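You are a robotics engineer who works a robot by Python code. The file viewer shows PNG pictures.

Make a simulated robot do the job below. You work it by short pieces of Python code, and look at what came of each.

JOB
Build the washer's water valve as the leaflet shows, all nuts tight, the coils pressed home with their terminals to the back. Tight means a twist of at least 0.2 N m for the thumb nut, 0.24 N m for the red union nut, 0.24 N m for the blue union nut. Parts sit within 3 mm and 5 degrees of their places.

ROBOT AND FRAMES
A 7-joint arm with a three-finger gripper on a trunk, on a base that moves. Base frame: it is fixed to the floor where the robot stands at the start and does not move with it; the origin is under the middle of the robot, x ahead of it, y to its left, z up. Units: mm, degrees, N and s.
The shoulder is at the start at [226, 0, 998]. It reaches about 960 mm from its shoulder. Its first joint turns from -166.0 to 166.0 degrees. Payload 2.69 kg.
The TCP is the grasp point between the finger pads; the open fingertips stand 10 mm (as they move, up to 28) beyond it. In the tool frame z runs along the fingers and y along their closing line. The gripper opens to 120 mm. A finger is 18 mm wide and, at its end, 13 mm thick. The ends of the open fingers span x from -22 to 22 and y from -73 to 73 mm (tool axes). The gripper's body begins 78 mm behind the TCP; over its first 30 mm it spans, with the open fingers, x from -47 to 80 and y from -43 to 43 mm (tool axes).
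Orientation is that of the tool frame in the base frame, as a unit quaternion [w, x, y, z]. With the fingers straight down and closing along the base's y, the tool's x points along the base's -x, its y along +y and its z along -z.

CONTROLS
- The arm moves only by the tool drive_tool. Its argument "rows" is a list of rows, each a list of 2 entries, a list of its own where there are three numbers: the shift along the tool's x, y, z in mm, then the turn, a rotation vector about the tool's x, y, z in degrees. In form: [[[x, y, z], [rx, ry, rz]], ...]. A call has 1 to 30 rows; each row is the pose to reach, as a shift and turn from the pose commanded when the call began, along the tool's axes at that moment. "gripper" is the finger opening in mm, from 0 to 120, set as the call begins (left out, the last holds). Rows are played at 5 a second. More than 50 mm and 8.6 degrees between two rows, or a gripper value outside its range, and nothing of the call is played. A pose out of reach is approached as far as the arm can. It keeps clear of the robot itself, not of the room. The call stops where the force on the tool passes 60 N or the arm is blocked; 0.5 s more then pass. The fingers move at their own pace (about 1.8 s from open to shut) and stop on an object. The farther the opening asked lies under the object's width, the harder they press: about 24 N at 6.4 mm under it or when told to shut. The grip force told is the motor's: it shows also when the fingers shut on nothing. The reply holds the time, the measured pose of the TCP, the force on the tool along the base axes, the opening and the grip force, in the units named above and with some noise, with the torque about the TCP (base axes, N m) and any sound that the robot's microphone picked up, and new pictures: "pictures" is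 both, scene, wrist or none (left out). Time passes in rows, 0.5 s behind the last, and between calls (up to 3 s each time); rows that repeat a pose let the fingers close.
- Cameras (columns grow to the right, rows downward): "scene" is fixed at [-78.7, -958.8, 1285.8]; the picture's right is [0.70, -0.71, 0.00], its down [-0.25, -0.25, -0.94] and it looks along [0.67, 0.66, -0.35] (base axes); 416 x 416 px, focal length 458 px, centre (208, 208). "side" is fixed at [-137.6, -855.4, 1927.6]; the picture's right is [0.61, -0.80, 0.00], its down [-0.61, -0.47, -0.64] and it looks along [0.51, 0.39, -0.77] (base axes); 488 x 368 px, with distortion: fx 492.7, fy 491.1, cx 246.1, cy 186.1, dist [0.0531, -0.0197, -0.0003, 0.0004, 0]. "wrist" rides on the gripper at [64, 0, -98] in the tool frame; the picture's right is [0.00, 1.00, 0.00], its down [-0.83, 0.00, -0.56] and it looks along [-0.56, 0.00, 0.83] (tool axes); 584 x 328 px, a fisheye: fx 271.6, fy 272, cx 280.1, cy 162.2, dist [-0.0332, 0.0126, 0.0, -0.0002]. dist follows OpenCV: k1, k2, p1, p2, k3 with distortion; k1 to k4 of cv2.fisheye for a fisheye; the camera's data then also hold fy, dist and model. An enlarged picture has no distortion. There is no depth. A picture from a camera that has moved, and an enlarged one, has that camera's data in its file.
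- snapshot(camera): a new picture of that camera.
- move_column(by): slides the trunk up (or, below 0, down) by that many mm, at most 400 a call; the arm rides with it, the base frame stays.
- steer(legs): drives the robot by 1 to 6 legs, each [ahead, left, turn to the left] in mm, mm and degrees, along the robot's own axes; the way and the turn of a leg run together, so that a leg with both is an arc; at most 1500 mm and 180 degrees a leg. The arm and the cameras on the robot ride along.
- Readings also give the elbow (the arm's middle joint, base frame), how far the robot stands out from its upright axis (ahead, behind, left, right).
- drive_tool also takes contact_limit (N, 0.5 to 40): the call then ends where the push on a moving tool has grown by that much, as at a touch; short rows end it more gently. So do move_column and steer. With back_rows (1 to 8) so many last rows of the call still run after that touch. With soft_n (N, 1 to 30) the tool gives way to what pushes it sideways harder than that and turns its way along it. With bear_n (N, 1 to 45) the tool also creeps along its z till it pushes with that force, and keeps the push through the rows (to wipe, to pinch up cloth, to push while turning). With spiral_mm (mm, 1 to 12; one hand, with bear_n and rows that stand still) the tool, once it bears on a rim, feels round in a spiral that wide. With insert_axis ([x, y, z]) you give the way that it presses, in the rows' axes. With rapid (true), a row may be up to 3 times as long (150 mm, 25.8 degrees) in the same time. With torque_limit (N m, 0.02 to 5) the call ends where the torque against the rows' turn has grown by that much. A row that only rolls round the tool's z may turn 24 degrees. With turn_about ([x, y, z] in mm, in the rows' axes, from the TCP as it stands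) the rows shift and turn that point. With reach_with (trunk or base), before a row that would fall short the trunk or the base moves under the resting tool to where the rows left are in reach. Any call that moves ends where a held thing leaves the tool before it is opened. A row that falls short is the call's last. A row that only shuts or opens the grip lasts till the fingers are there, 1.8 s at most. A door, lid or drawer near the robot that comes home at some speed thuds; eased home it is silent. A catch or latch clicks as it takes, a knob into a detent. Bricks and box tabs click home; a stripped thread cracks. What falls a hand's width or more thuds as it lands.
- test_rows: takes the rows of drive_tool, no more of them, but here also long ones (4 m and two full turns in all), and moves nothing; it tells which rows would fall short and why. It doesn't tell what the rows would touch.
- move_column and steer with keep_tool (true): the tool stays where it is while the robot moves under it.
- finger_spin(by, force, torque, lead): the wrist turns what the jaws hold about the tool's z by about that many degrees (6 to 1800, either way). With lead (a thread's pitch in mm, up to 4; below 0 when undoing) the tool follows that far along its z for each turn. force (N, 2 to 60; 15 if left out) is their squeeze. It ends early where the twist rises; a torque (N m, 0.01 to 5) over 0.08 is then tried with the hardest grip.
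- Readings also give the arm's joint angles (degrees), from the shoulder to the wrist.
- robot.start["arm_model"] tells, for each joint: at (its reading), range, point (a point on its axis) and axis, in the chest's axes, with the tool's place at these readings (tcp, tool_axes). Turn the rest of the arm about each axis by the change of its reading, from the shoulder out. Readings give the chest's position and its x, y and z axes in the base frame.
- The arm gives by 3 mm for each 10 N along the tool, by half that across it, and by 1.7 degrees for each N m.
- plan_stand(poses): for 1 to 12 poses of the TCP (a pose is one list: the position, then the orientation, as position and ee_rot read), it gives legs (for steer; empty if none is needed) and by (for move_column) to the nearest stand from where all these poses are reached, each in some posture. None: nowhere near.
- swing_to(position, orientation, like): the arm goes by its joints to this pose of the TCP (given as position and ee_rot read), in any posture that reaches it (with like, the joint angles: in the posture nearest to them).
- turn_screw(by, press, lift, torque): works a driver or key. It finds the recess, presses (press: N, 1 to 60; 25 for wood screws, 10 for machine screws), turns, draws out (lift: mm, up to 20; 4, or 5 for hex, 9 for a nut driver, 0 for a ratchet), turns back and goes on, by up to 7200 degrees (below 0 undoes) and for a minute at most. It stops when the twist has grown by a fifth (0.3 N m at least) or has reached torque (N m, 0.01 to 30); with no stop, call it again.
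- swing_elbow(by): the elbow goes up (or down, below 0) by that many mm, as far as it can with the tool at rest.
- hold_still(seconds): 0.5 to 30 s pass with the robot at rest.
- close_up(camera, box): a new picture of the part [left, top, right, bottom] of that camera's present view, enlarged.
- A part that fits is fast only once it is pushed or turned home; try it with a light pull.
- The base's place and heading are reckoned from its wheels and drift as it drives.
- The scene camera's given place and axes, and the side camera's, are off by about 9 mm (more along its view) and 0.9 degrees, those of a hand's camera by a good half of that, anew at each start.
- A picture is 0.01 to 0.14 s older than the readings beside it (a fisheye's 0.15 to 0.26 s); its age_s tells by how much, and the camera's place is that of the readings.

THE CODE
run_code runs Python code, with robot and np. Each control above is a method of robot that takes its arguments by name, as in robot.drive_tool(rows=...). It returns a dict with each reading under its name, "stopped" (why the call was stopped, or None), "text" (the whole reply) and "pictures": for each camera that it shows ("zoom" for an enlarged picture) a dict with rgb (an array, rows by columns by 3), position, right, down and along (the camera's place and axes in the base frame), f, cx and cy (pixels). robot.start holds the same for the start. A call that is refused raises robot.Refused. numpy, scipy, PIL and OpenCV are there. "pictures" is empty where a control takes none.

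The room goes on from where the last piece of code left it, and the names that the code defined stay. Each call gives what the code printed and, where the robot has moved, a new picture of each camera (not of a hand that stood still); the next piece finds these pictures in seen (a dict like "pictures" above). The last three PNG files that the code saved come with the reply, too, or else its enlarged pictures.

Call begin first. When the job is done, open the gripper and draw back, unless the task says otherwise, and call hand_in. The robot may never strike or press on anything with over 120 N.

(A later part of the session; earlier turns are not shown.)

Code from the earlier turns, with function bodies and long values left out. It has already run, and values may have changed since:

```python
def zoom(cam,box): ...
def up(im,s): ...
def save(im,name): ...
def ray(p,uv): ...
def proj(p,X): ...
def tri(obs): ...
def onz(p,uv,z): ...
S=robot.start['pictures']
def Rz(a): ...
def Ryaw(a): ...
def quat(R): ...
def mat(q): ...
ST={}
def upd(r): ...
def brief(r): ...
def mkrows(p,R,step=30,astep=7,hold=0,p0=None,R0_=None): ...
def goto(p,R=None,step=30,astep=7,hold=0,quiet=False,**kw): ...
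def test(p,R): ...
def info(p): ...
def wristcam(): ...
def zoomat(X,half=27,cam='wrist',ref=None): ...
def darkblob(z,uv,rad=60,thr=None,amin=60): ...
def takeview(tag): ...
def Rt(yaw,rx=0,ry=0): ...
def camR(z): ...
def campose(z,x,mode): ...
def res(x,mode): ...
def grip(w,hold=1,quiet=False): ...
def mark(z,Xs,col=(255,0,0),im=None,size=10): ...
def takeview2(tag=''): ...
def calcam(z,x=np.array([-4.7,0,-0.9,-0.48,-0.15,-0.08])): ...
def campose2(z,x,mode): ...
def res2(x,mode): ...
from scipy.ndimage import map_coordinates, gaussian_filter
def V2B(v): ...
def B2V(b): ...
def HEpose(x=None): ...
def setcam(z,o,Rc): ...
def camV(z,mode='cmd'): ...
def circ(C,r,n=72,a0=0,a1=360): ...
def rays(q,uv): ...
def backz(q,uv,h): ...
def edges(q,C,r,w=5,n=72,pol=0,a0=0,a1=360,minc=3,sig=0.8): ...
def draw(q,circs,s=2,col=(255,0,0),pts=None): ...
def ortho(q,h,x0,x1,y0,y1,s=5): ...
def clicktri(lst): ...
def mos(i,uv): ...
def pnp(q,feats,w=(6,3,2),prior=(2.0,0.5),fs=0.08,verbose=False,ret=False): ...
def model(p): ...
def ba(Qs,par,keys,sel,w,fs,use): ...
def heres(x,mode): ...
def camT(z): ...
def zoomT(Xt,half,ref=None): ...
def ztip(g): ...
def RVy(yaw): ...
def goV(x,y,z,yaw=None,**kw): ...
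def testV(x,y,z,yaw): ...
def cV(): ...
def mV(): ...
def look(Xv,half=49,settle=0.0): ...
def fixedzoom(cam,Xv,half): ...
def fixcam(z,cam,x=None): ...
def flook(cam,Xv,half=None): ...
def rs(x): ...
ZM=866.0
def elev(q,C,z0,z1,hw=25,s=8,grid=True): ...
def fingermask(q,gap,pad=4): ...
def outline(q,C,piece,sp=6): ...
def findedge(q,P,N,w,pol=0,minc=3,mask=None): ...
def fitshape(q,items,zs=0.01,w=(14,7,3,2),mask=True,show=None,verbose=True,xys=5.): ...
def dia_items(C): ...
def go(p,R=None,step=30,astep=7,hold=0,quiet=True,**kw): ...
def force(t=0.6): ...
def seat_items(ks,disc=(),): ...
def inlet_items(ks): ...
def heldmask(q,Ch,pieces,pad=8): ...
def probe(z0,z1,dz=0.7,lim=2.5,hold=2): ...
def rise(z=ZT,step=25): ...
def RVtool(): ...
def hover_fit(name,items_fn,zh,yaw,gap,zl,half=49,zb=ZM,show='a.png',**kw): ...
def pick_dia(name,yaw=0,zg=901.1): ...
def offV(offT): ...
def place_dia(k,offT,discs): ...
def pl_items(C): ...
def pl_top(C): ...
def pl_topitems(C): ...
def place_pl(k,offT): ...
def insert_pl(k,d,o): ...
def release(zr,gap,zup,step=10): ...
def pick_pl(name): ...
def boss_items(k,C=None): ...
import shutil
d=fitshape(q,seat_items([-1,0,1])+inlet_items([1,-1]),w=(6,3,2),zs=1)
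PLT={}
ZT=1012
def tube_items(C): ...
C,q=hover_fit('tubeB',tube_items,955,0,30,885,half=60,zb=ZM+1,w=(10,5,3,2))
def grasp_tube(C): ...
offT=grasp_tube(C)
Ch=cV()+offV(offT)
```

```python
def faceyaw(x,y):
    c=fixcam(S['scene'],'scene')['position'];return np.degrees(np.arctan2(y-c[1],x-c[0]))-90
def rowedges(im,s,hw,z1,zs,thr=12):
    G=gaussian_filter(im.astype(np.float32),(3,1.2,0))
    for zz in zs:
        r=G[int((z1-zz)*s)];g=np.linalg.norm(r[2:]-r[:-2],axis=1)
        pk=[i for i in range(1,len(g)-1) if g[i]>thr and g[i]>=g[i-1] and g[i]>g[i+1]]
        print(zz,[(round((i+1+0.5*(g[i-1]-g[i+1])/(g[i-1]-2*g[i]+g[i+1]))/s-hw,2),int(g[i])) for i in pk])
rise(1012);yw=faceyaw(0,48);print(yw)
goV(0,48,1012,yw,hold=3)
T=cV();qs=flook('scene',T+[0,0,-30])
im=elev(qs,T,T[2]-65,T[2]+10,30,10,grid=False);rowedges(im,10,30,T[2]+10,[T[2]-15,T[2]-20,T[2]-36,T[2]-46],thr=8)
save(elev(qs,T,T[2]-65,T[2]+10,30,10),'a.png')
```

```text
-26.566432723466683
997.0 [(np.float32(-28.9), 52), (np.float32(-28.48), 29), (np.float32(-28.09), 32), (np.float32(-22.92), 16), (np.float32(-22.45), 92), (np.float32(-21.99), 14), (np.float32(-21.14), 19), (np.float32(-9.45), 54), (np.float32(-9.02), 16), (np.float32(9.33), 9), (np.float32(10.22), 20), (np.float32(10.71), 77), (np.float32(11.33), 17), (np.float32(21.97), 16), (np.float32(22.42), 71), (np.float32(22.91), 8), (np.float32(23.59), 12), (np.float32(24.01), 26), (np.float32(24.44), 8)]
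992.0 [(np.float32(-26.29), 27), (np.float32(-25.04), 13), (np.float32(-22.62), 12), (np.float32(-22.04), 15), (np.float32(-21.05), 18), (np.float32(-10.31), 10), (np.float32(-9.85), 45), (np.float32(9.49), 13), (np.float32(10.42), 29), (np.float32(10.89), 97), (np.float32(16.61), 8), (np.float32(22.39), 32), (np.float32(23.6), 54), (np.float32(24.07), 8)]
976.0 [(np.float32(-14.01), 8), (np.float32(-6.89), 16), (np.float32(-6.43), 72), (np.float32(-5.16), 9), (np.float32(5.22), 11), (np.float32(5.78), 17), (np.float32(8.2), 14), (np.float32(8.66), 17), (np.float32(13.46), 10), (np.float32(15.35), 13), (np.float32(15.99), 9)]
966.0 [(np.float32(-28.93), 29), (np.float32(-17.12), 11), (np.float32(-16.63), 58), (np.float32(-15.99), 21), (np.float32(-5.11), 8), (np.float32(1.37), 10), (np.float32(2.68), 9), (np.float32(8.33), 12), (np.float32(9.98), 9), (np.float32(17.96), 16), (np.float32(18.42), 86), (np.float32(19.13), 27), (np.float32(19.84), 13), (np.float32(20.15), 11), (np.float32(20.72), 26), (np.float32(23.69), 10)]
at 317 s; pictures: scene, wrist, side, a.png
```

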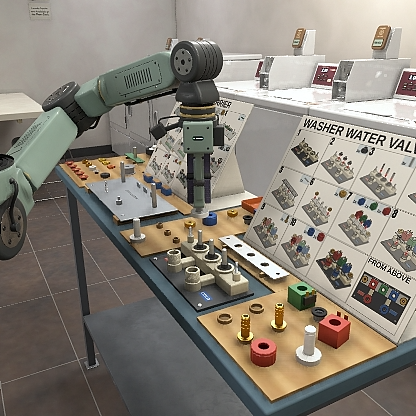

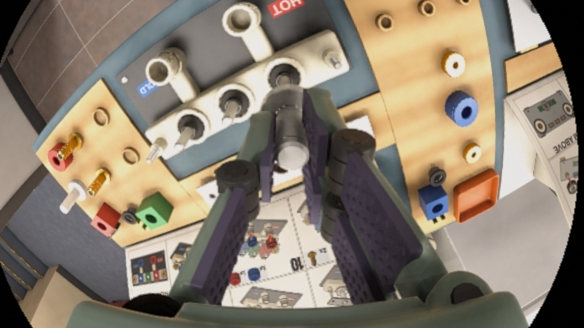

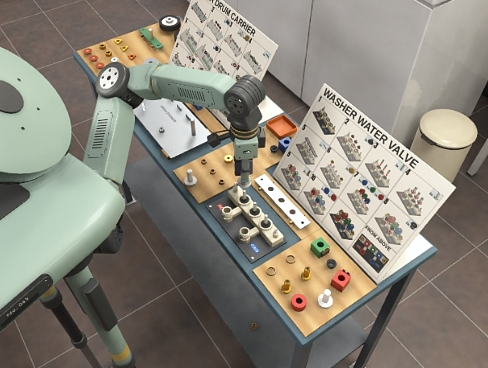

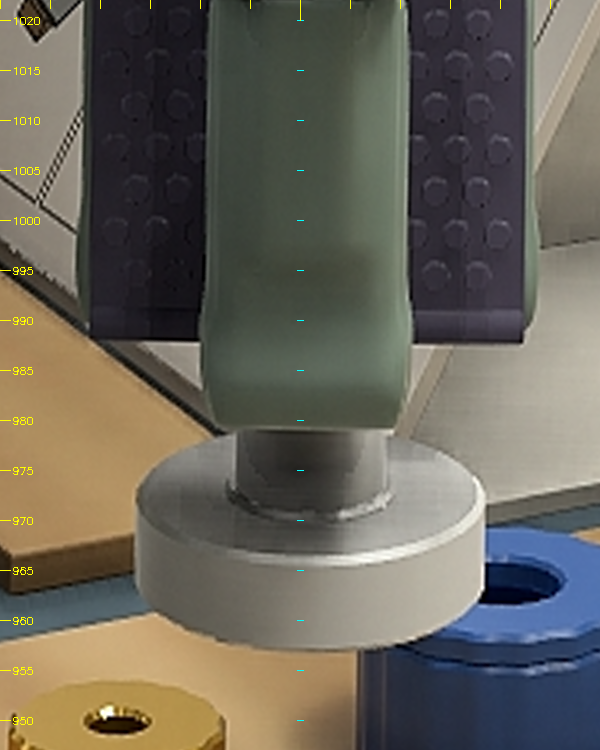

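```python
TUBE=[[(17.5,0),(17.5,8.6)],[(7.5,8),(7.5,50)]]
def hover_tube(k,offT,seats,tubes=()):
    rise();o=offV(offT);goV(0,48*k,ZT,0);o=offV(offT)
    goV(0.8-o[0],48*k-o[1],990,step=10,contact_limit=4)
    q=look([-20,40*k,900],90,0.5)
    m=heldmask(q,cV()+o,TUBE,pad=5)
    it=seat_items(seats)+inlet_items([1,-1])
    d=fitshape(q,it,mask=m,w=(8,4,3,2),show='a.png',zs=1)
    return q,d,o
offT=np.array([-1.05,0.7,50.3])
q,d,o=hover_tube(1,offT,[1,0,-1])
tgt=np.array([d[0]+0.1,48+d[1]+0.05])-o[:2]
r=goV(tgt[0],tgt[1],985,step=4)
r=goV(tgt[0],tgt[1],960,step=2,contact_limit=2.5);brief(r)
q=look([0,48,905],60,0.5);save(up(q['rgb'],1.5),'b.png')
```

```text
fit shift [ 0.35 -0.53  0.64] n 203 inl 0.84 bias px 0.3
t 324.1 p [503.1, -367.5, 959.3] F [-1.5, 0.0, -0.2] M [-0.04, 0.02, -0.03] gap 13.6 gf 14.1 stop None
at 325 s; pictures: scene, wrist, side, a.png, b.png
```

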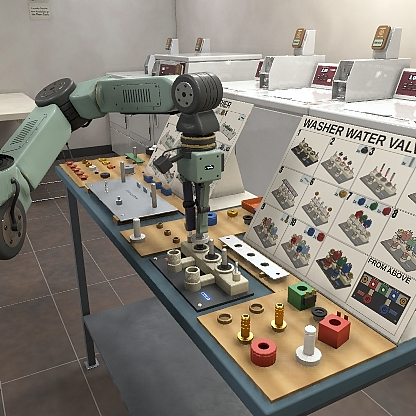

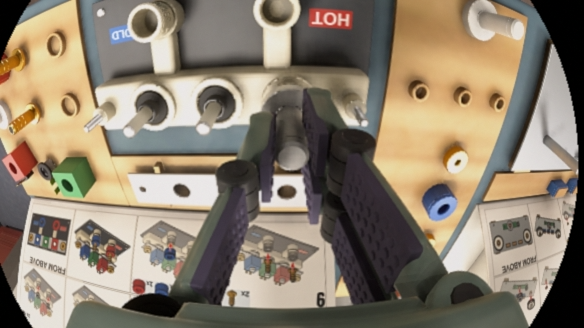

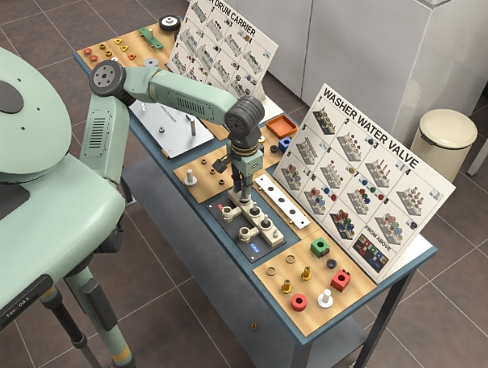

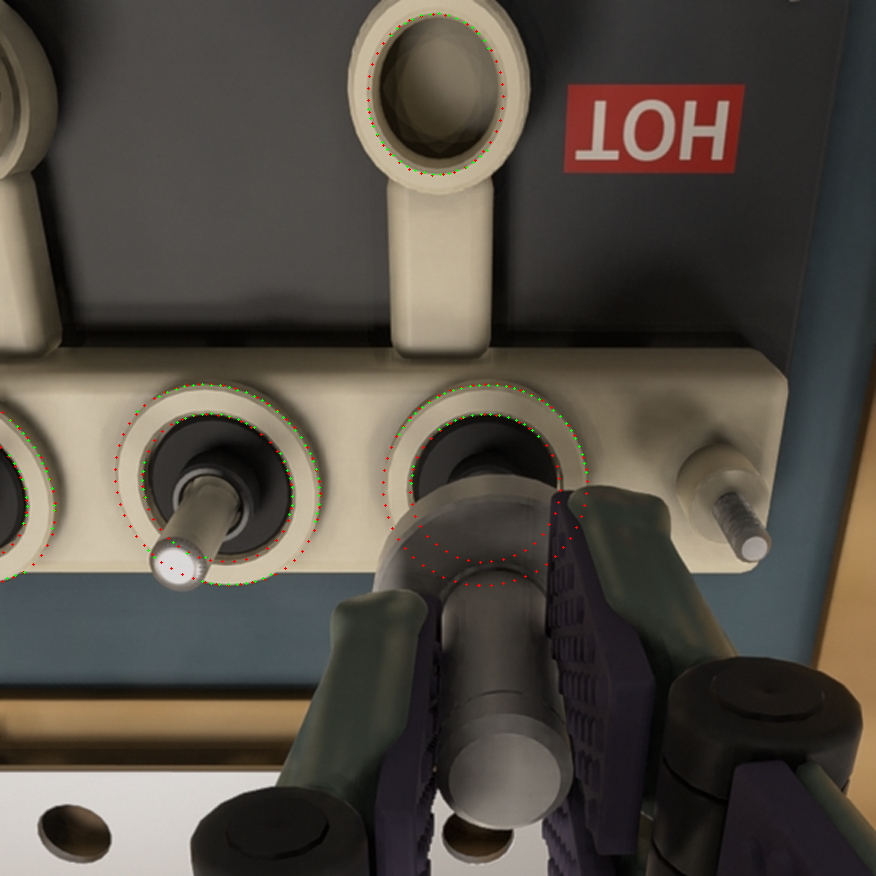

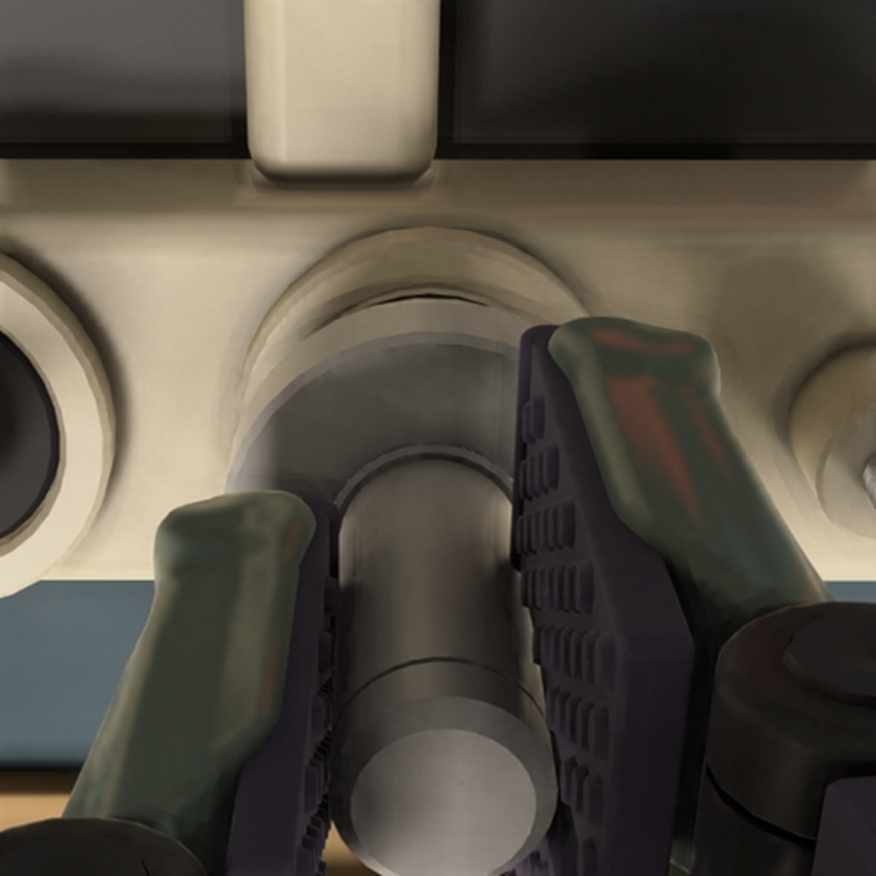

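```python
z,F=probe(956,943,1.2)
q=look([0,48,910],60,0.5);save(up(q['rgb'],1.5),'b.png')
save(np.hstack([elev(flook(c,(0,48,910)),(0,48,0),880,945,30,8) for c in('scene','side')]),'a.png')
```

```text
z 956.0 meas 955.6 F [ 0.4 -0.1  0.4]
z 954.8 meas 954.2 F [ 0.8  1.1 -0.4]
z 953.6 meas 954.0 F [1.2 1.4 0. ]
z 952.4 meas 951.8 F [-0.4  1.5  0.3]
z 951.2 meas 951.0 F [ 0.3 -0.1  1.2]
z 950.0 meas 950.0 F [-0.9  0.8  0.2]
z 948.8 meas 949.0 F [0.5 0.8 0.8]
z 947.6 meas 948.2 F [0.  1.3 0.9]
z 946.4 meas 945.5 F [0.8 0.5 0.3]
z 945.2 meas 945.2 F [0.1 1.2 2.2]
z 944.0 meas 945.1 F [0.7 1.  4.8]
at 334 s; pictures: scene, wrist, side, b.png, a.png
```

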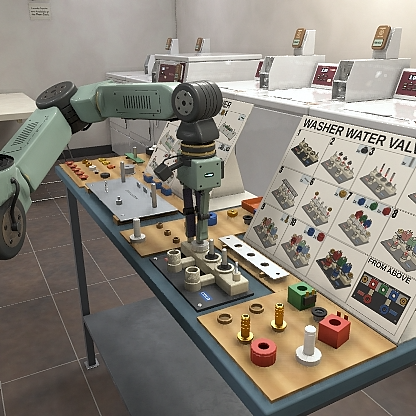

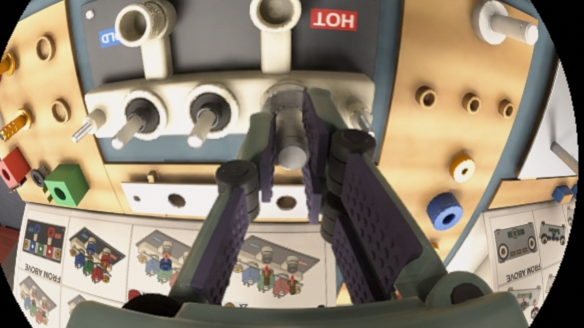

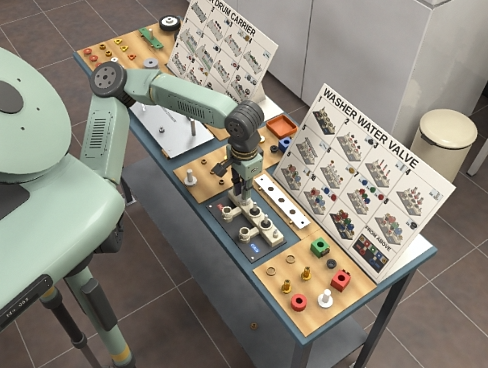

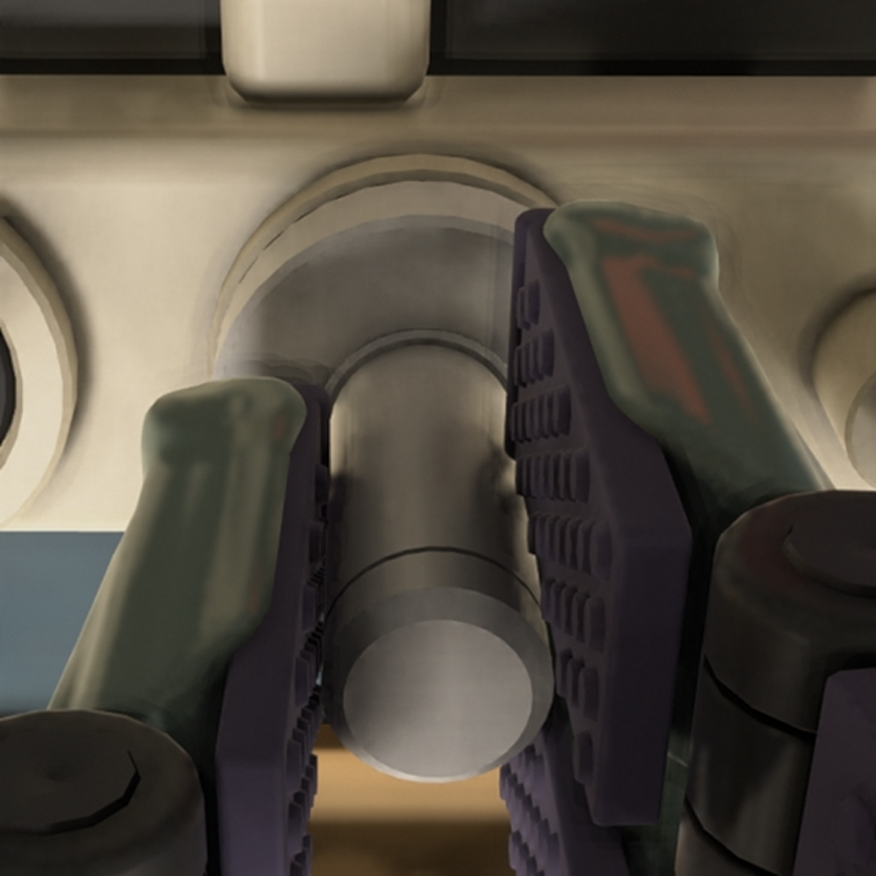

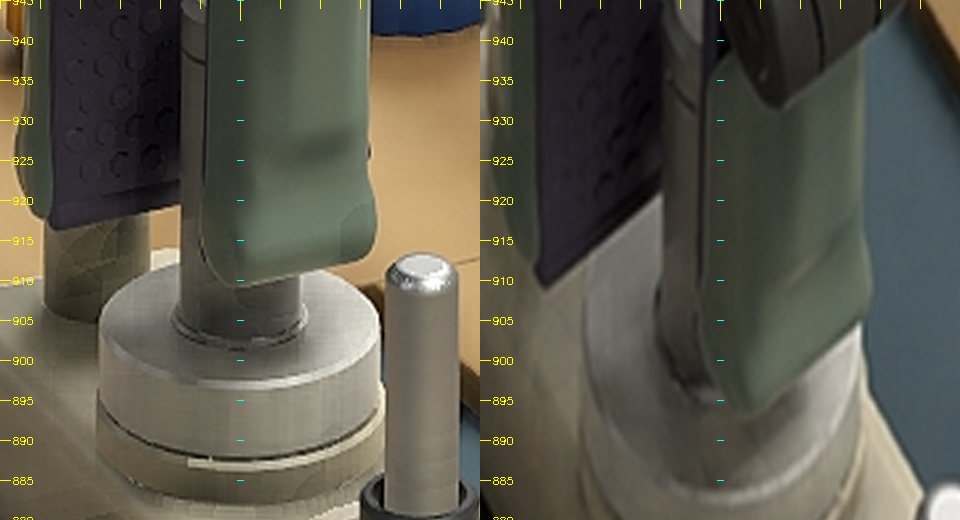

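```python
release(945.3,28,985)
rise()
print(testV(-75,202,1012,0),testV(-75,202,917,0))
C,q=hover_fit('tubeA',tube_items,950,0,30,885,half=60,zb=ZM+1,w=(10,5,3,2));print(C,ST['r']['elbow'],ST['r']['joint angles'])
offT=grasp_tube(C);print(offT)
```

```text
every row is in reach every row is in reach
fit shift [-0.78  0.03  0.  ] n 148 inl 0.85 bias px -0.19
[-75.82 201.92 867.  ] [318.2, 117.5, 1099.2] [-69.1, 103.4, 62.3, 130.6, 61.4, 101.0, 130.4]
t 344.3 p [480.1, -196.5, 916.0] F [0.7, -0.3, 0.1] M [-0.02, 0.0, -0.01] gap 13.7 gf 13.9 stop None
t 345.8 p [480.0, -196.6, 948.7] F [-0.2, 0.0, -0.4] M [-0.01, 0.03, 0.01] gap 13.7 gf 13.9 stop None
fit shift [-0.5   0.05  0.  ] n 65 inl 0.71 bias px 0.13
fit shift [-0.67  0.39 -0.  ] n 48 inl 1.0 bias px 0.08
fit shift [-0.1  -0.17  0.  ] n 22 inl 0.73 bias px -0.11
[ 0.67  0.89 50.  ]
at 346 s; pictures: scene, wrist, side, a.png, b.png
```

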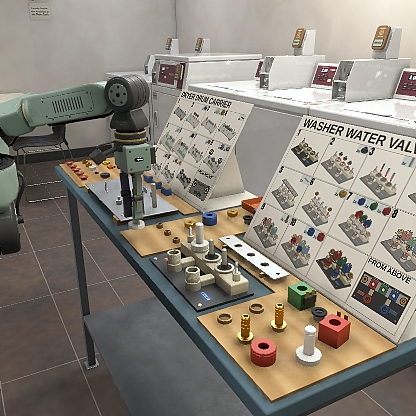

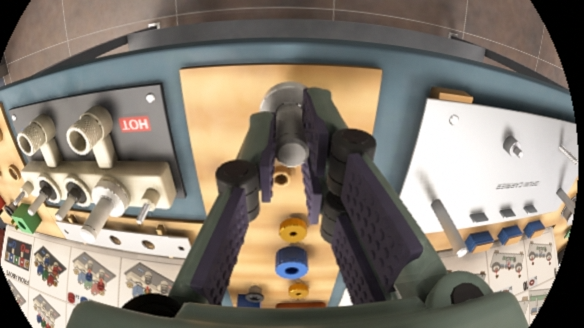

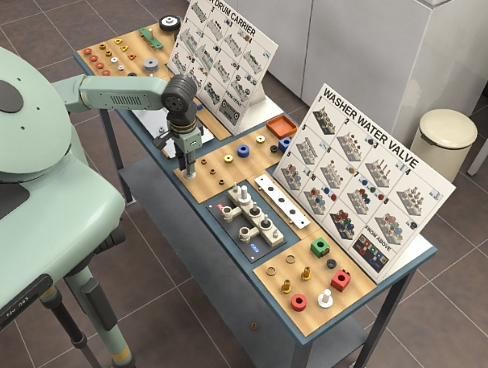

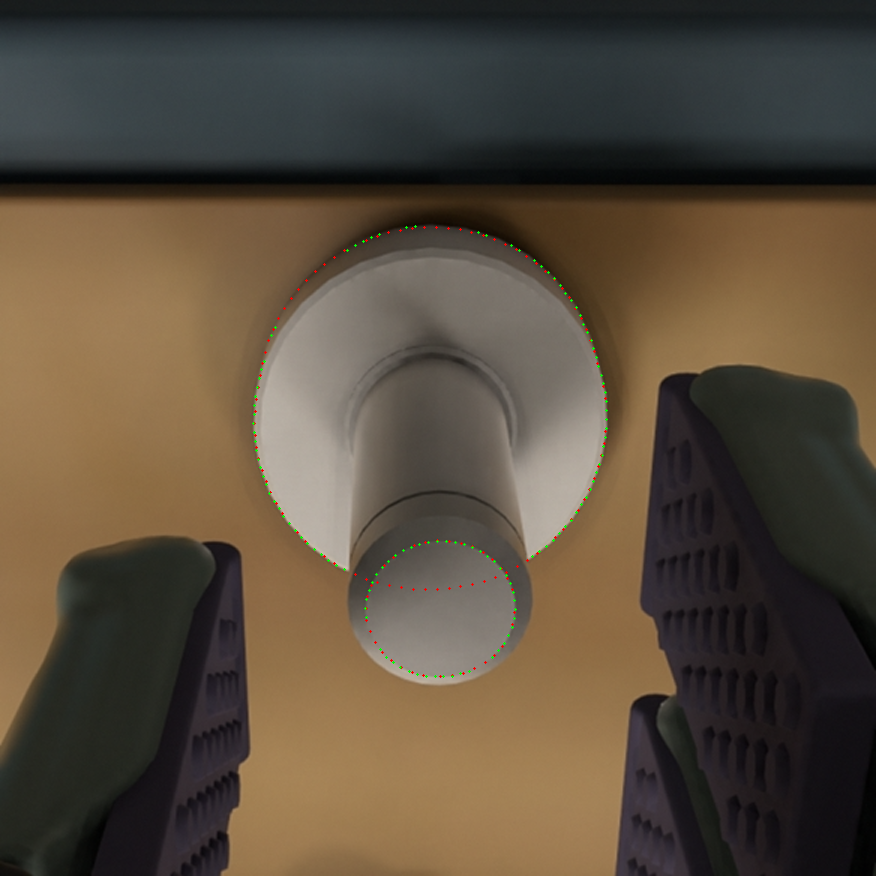

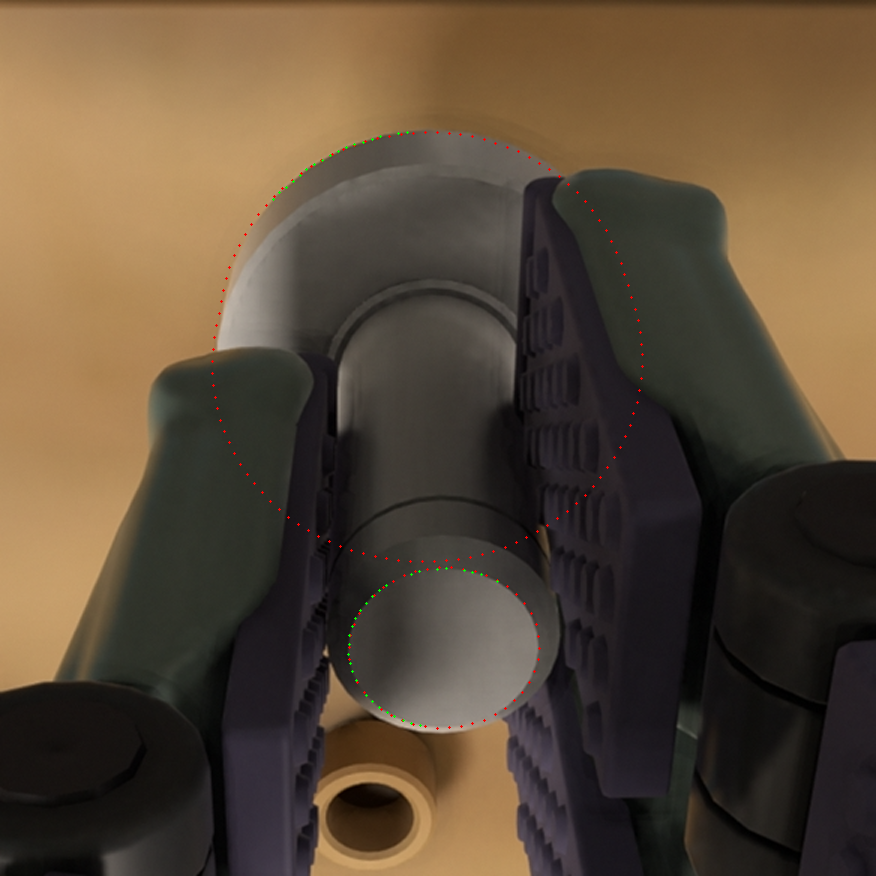

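```python
def place_tube(k,offT,seats,bias=(0,0)):
    q,d,o=hover_tube(k,offT,seats)
    tgt=np.array([d[0]+bias[0],48*k+d[1]+bias[1]])-o[:2]
    r=goV(tgt[0],tgt[1],985,step=4)
    r=goV(tgt[0],tgt[1],957,step=2,contact_limit=2.5)
    if r['stopped']: return None
    z,F=probe(955,943,1.2)
    save(np.hstack([elev(flook(c,(0,48*k,910)),(0,48*k,0),880,945,30,8) for c in('scene','side')]),'b.png')
    return z,F
print(place_tube(0,np.array([0.55,0.72,50.2]),[0,-1],(0,0.15)))
```

```text
fit shift [ 0.46 -0.37  1.02] n 235 inl 0.75 bias px 0.31
z 955.0 meas 954.8 F [ 0.4 -0.2  0.9]
z 953.8 meas 954.1 F [ 0.6 -0.4  2. ]
z 952.6 meas 952.0 F [-0.1  0.3  2. ]
z 951.4 meas 951.0 F [ 0.1 -0.3  1.9]
z 950.2 meas 950.4 F [0.6 0.4 1.5]
z 949.0 meas 949.4 F [-0.   0.4  2.1]
z 947.8 meas 948.5 F [ 0.1 -0.1  1.9]
z 946.6 meas 946.2 F [0.2 1.1 2.7]
(np.float64(946.5999999999997), array([0.17, 1.11, 2.7 ]))
at 361 s; pictures: scene, wrist, side, a.png, b.png
```

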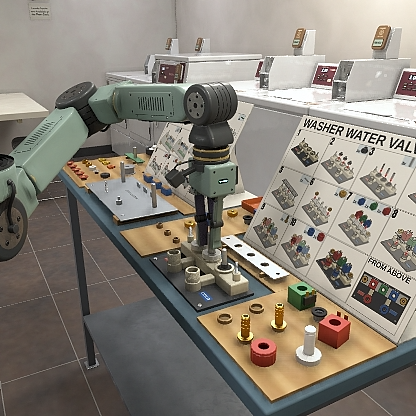

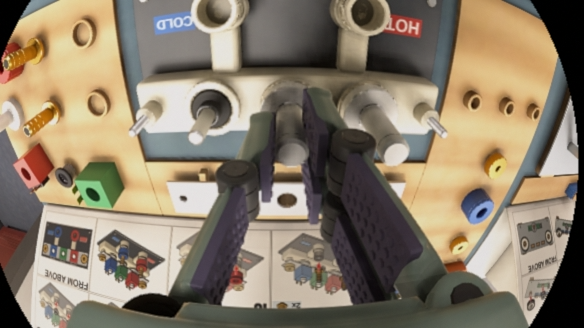

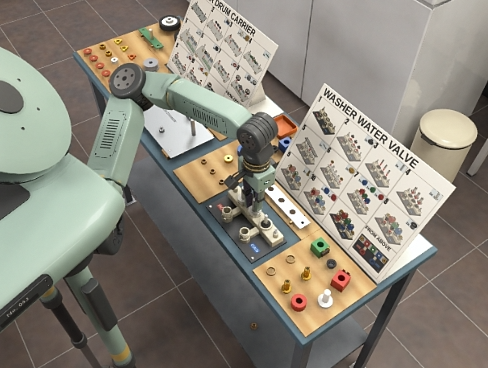

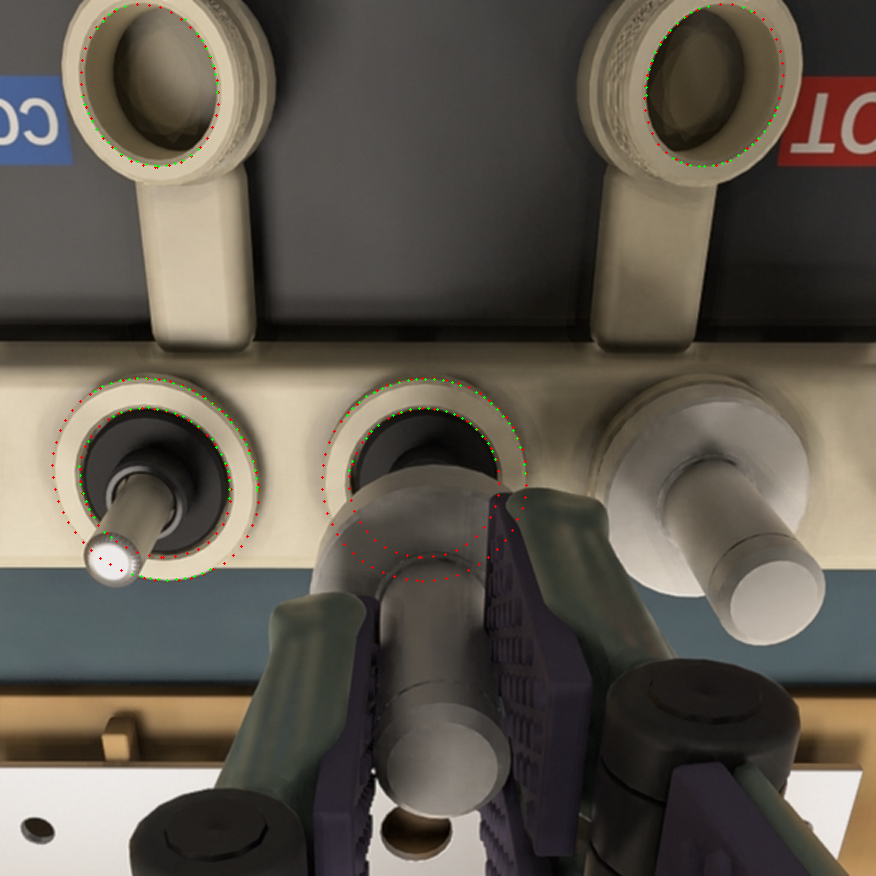

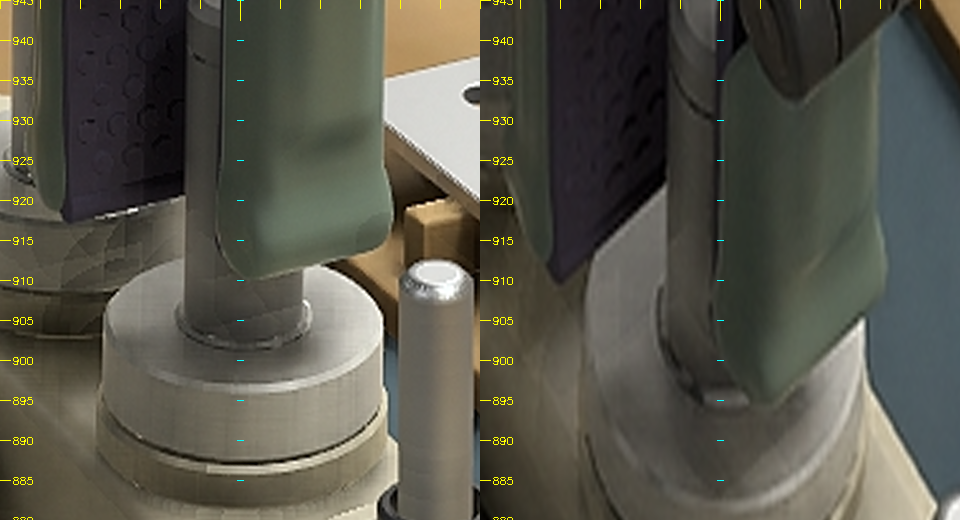

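```python
z,F=probe(946,943,0.8)
release(z+0.9,28,985)
rise()
print(testV(-5,-291,1012,0),testV(-5,-291,917,0))
C,q=hover_fit('tubeC',tube_items,955,0,30,885,half=60,zb=ZM+1,w=(20,10,5,3,2));print(C,ST['r']['elbow'],ST['r']['joint angles'])
```

```text
z 946.0 meas 946.2 F [0.7 1.2 1.7]
z 945.2 meas 946.2 F [-1.1  1.8  0.3]
z 944.4 meas 946.1 F [-0.4  0.9  4.1]
every row is in reach every row is in reach
fit shift [1.48 0.8  0.  ] n 136 inl 0.99 bias px -0.27
[  -4.02 -290.6   867.  ] [467.9, -337.8, 1135.4] [18.8, 112.2, 84.6, 86.7, 68.1, 96.3, 90.4]
at 373 s; pictures: scene, wrist, side, a.png
```

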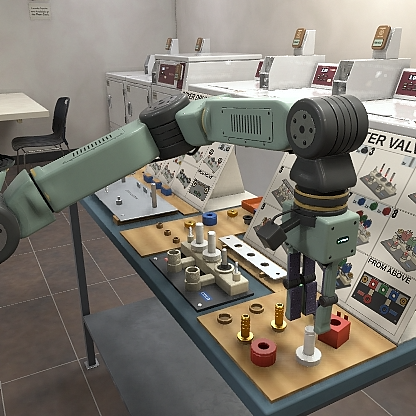

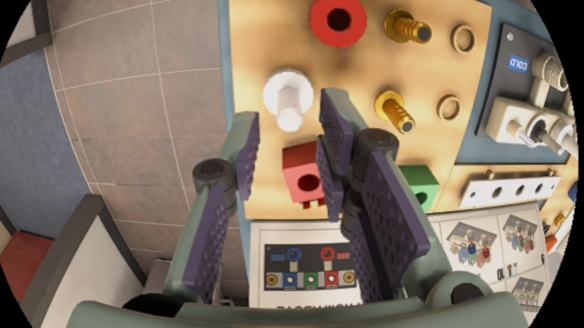

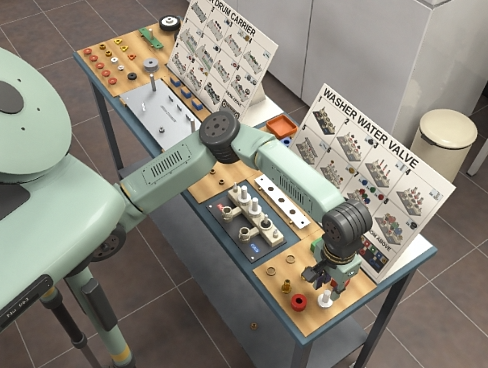

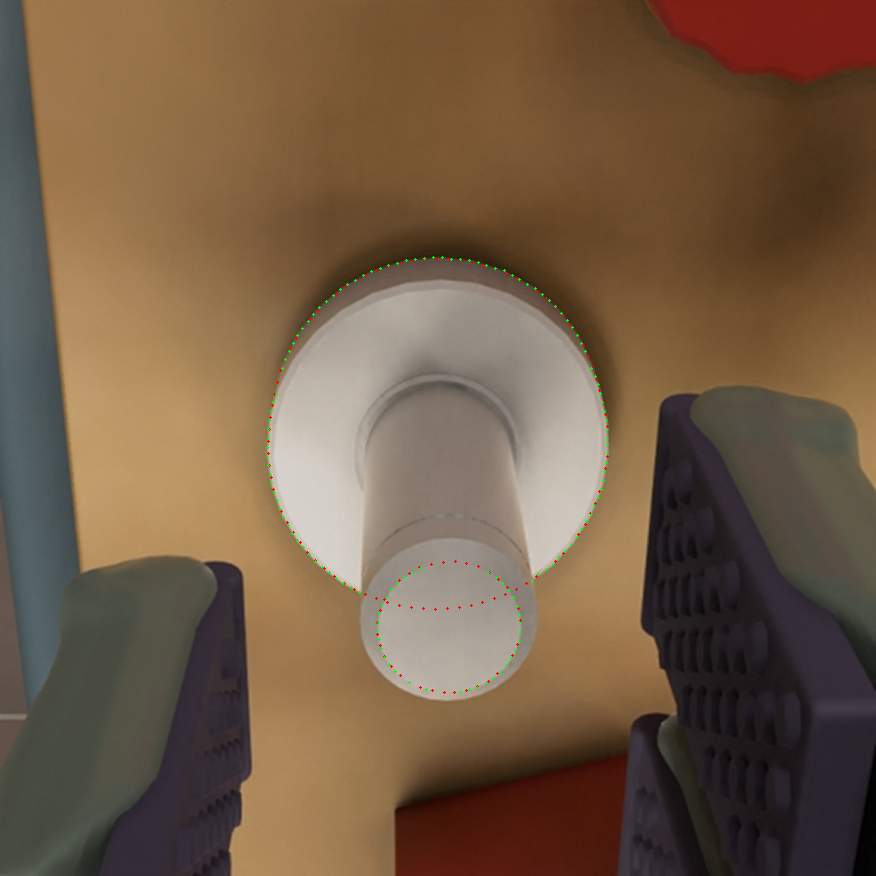

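```python
offT=grasp_tube(C);print(offT);shutil.copy('b.png','c.png')
if abs(offT[0])<1.5 and abs(offT[1]-0.7)<0.5:
    print(place_tube(-1,np.array([offT[0]-0.1,0.72,50.2]),[-1],(0,-0.05)))
```

```text
t 376.1 p [394.9, -685.3, 915.2] F [0.1, -0.3, 0.0] M [-0.02, 0.01, 0.04] gap 13.4 gf 11.9 stop None
t 377.5 p [393.5, -685.5, 947.6] F [0.2, -0.4, 0.1] M [0.0, 0.02, 0.02] gap 13.4 gf 12.0 stop None
fit shift [ 0.37  0.76 -0.  ] n 18 inl 0.78 bias px 0.16
fit shift [-0.07  1.01 -0.  ] n 13 inl 0.54 bias px 0.0
fit shift [ 1.42 -0.04  0.  ] n 33 inl 0.91 bias px -0.25
[ 0.07  1.51 50.  ]
at 378 s; pictures: scene, wrist, side, b.png, c.png
```

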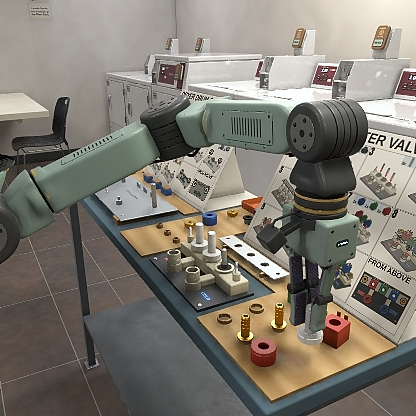

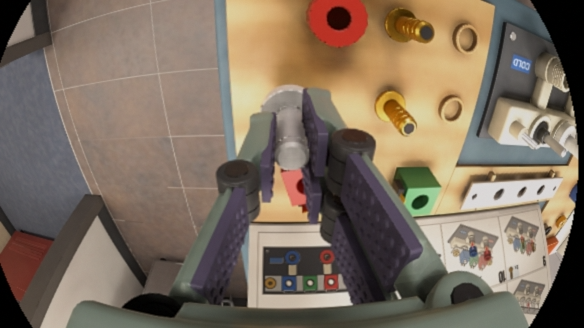

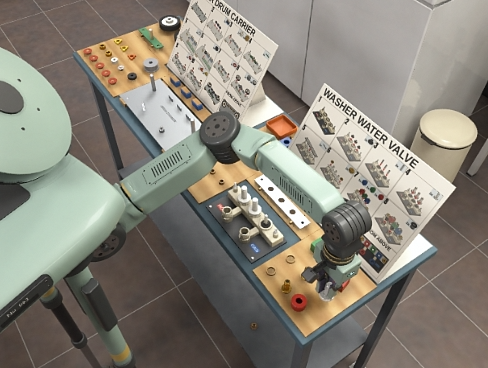

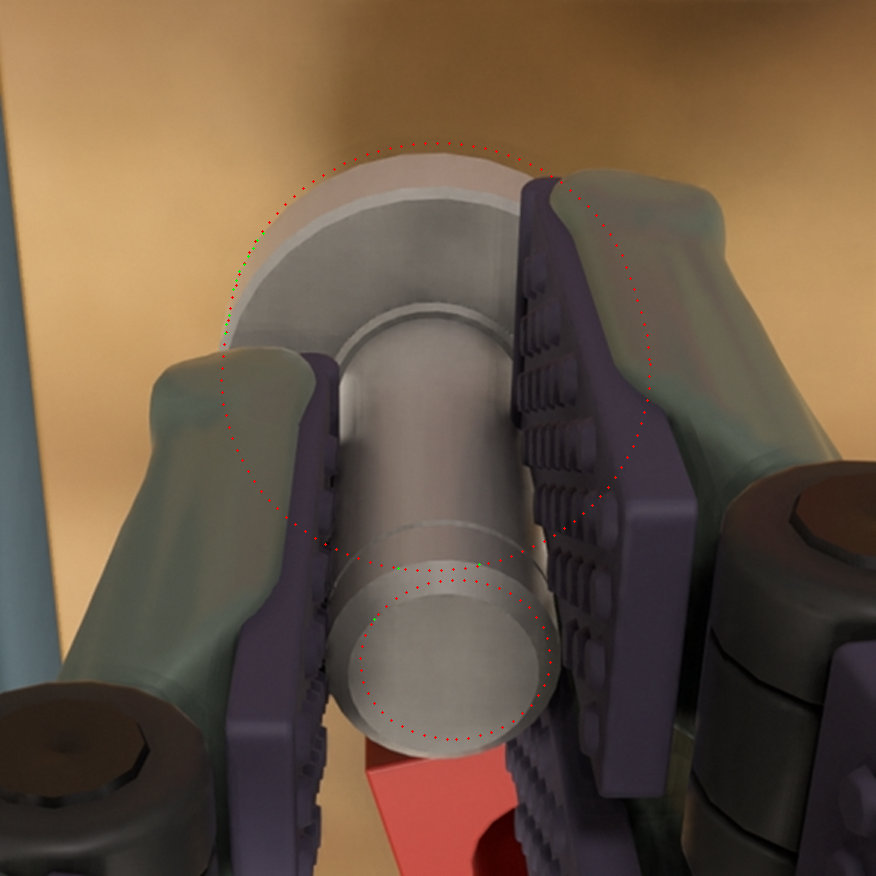

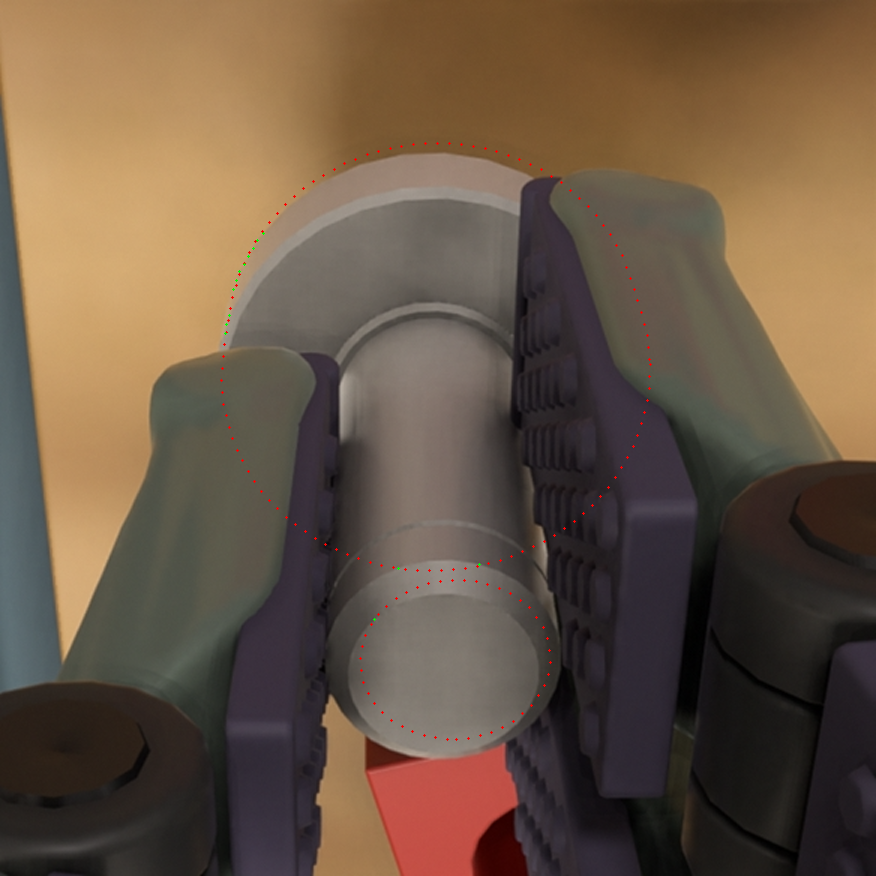

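```python
Ch=cV()+[1.1,0.6,-50.2];q=look(Ch+[0,0,22],60,0.5)
d=fitshape(q,tube_items(Ch)[:1],show='c.png',w=(14,8,4,2))
offT=RVtool().T@(Ch+d-cV());print(offT)
if abs(offT[0]+1.15)<0.5 and abs(offT[1]-0.7)<0.5:
    print(place_tube(-1,np.array([offT[0],0.72,50.2]),[-1],(0,-0.05)))
```

```text
fit shift [ 0.12  0.22 -0.  ] n 44 inl 0.93 bias px 0.04
[-1.22  0.82 50.2 ]
fit shift [ 0.36 -1.37  1.06] n 93 inl 0.84 bias px 0.32
z 955.0 meas 954.9 F [-1.  -0.3 -0.3]
z 953.8 meas 953.9 F [0.1 1.  0.2]
z 952.6 meas 953.2 F [-0.6 -0.2  1.9]
z 951.4 meas 952.9 F [0.4 1.2 4. ]
(np.float64(951.3999999999999), array([0.36, 1.17, 4.  ]))
at 391 s; pictures: scene, wrist, side, c.png, a.png, b.png
```

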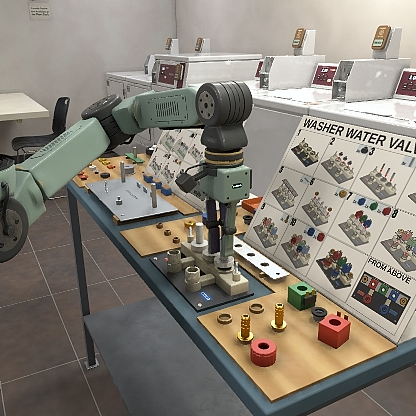

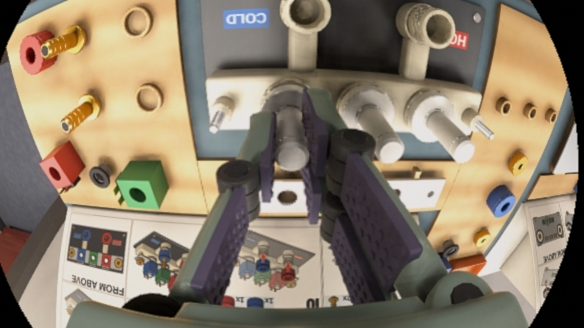

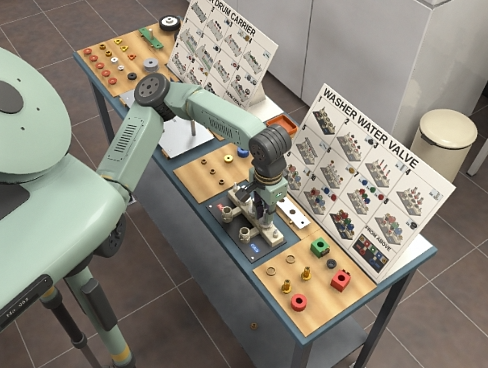

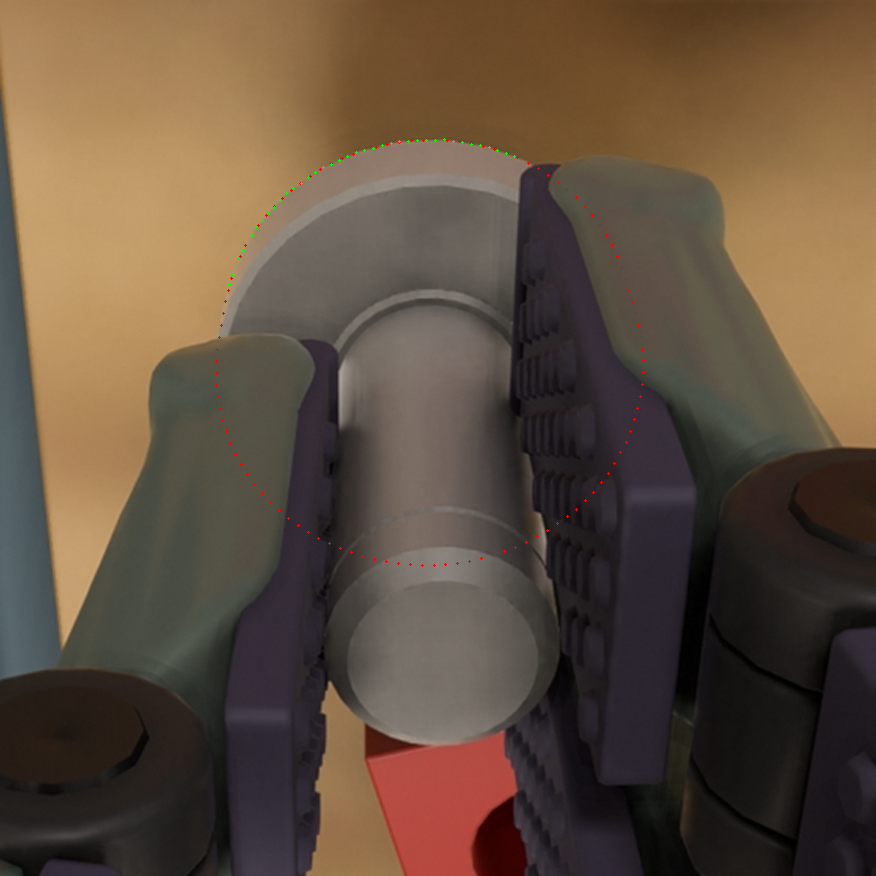

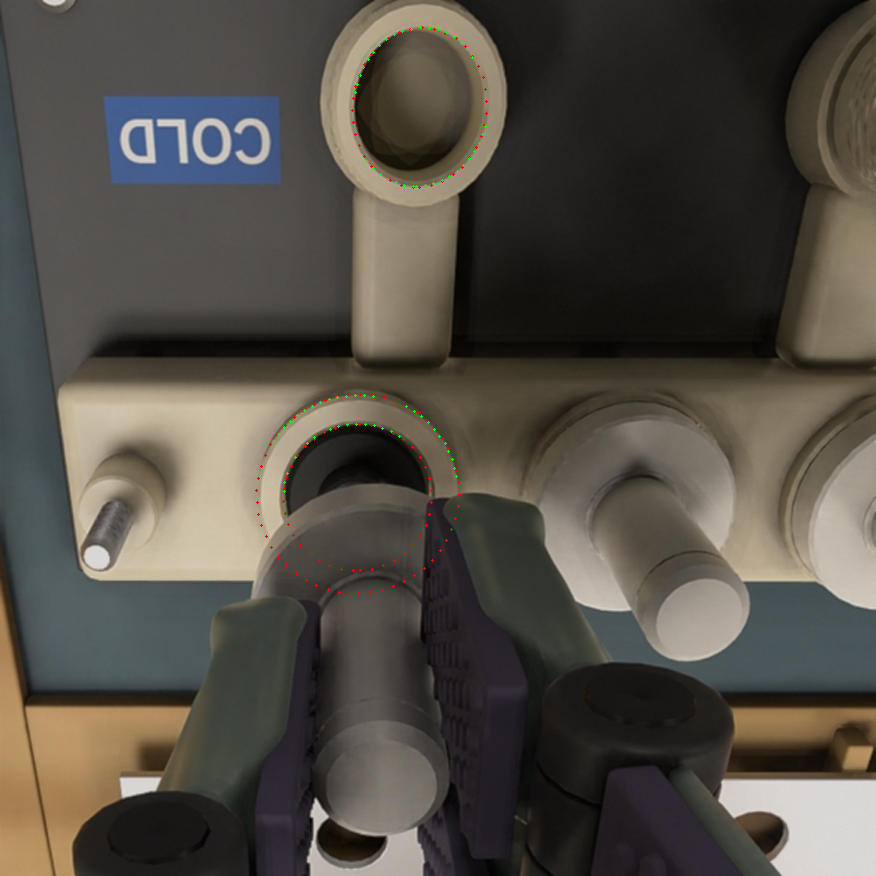

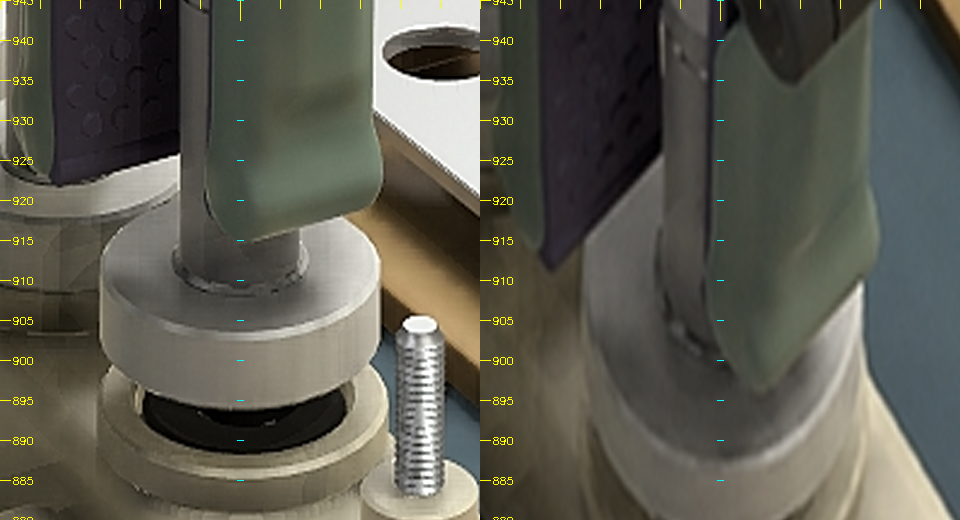

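```python
x,y,z=cV();goV(x,y,956,step=3)
o=offV(np.array([offT[0],0.72,50.2]))
q=look([-25,-45,900],90,0.5)
m=heldmask(q,cV()+o,TUBE,pad=4)
d=fitshape(q,seat_items([-1])[1:]+inlet_items([-1]),mask=m,w=(8,4,3,2),show='a.png',zs=1)
print('tube axis',cV()+o,'seat',d+[0,-48,0])
q=look(cV()+o+[0,0,22],60)
dd=fitshape(q,tube_items(cV()+o),w=(14,8,4,2),show='b.png')
qs=flook('scene',(0,-48,905));im=elev(qs,(0,-48,0),880,925,25,12,grid=False);rowedges(im,12,25,925,[910,908,893,891,896],thr=10);save(im,'c.png')
```

```text
fit shift [ 0.66 -0.65 -2.18] n 72 inl 0.62 bias px -0.11
tube axis [  0.36 -49.42 905.8 ] seat [  0.66 -48.65  -2.18]
fit shift [ 0.22 -0.28  0.  ] n 62 inl 0.69 bias px -0.29
910 [(np.float32(-17.83), 47), (np.float32(-13.02), 11), (np.float32(12.38), 11), (np.float32(14.62), 18), (np.float32(16.89), 21), (np.float32(17.28), 75), (np.float32(17.67), 26)]
908 [(np.float32(-18.26), 16), (np.float32(-17.85), 66), (np.float32(-17.29), 10), (np.float32(7.98), 20), (np.float32(11.5), 12), (np.float32(16.9), 51), (np.float32(17.3), 182), (np.float32(17.7), 31), (np.float32(18.91), 14), (np.float32(19.44), 31)]
893 [(np.float32(-17.99), 35), (np.float32(-16.54), 17), (np.float32(-12.96), 27), (np.float32(-12.49), 61), (np.float32(12.52), 10), (np.float32(13.19), 80), (np.float32(18.46), 59), (np.float32(18.92), 17), (np.float32(19.36), 23), (np.float32(19.8), 32), (np.float32(21.63), 25), (np.float32(22.75), 38), (np.float32(23.62), 21), (np.float32(24.57), 55)]
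891 [(np.float32(-18.45), 12), (np.float32(-17.99), 32), (np.float32(-10.53), 31), (np.float32(-10.01), 13), (np.float32(10.74), 34), (np.float32(11.38), 54), (np.float32(12.31), 10), (np.float32(12.85), 13), (np.float32(17.04), 34), (np.float32(18.16), 10), (np.float32(18.65), 46), (np.float32(19.41), 12), (np.float32(19.8), 16), (np.float32(21.29), 37), (np.float32(21.71), 16), (np.float32(22.34), 35), (np.float32(22.7), 45), (np.float32(23.39), 19), (np.float32(23.83), 32), (np.float32(24.27), 38)]
896 [(np.float32(-17.24), 23), (np.float32(-13.75), 39), (np.float32(-13.18), 37), (np.float32(-12.75), 10), (np.float32(-11.98), 55), (np.float32(-11.51), 13), (np.float32(-6.48), 11), (np.float32(7.34), 22), (np.float32(7.75), 12), (np.float32(12.82), 39), (np.float32(14.32), 84), (np.float32(14.73), 17), (np.float32(17.85), 27), (np.float32(18.29), 105), (np.float32(18.88), 12), (np.float32(19.37), 22), (np.float32(19.85), 24), (np.float32(20.7), 33), (np.float32(21.27), 26), (np.float32(22.64), 25), (np.float32(22.92), 26), (np.float32(24.33), 44)]
at 392 s; pictures: scene, wrist, side, a.png, b.png, c.png
```

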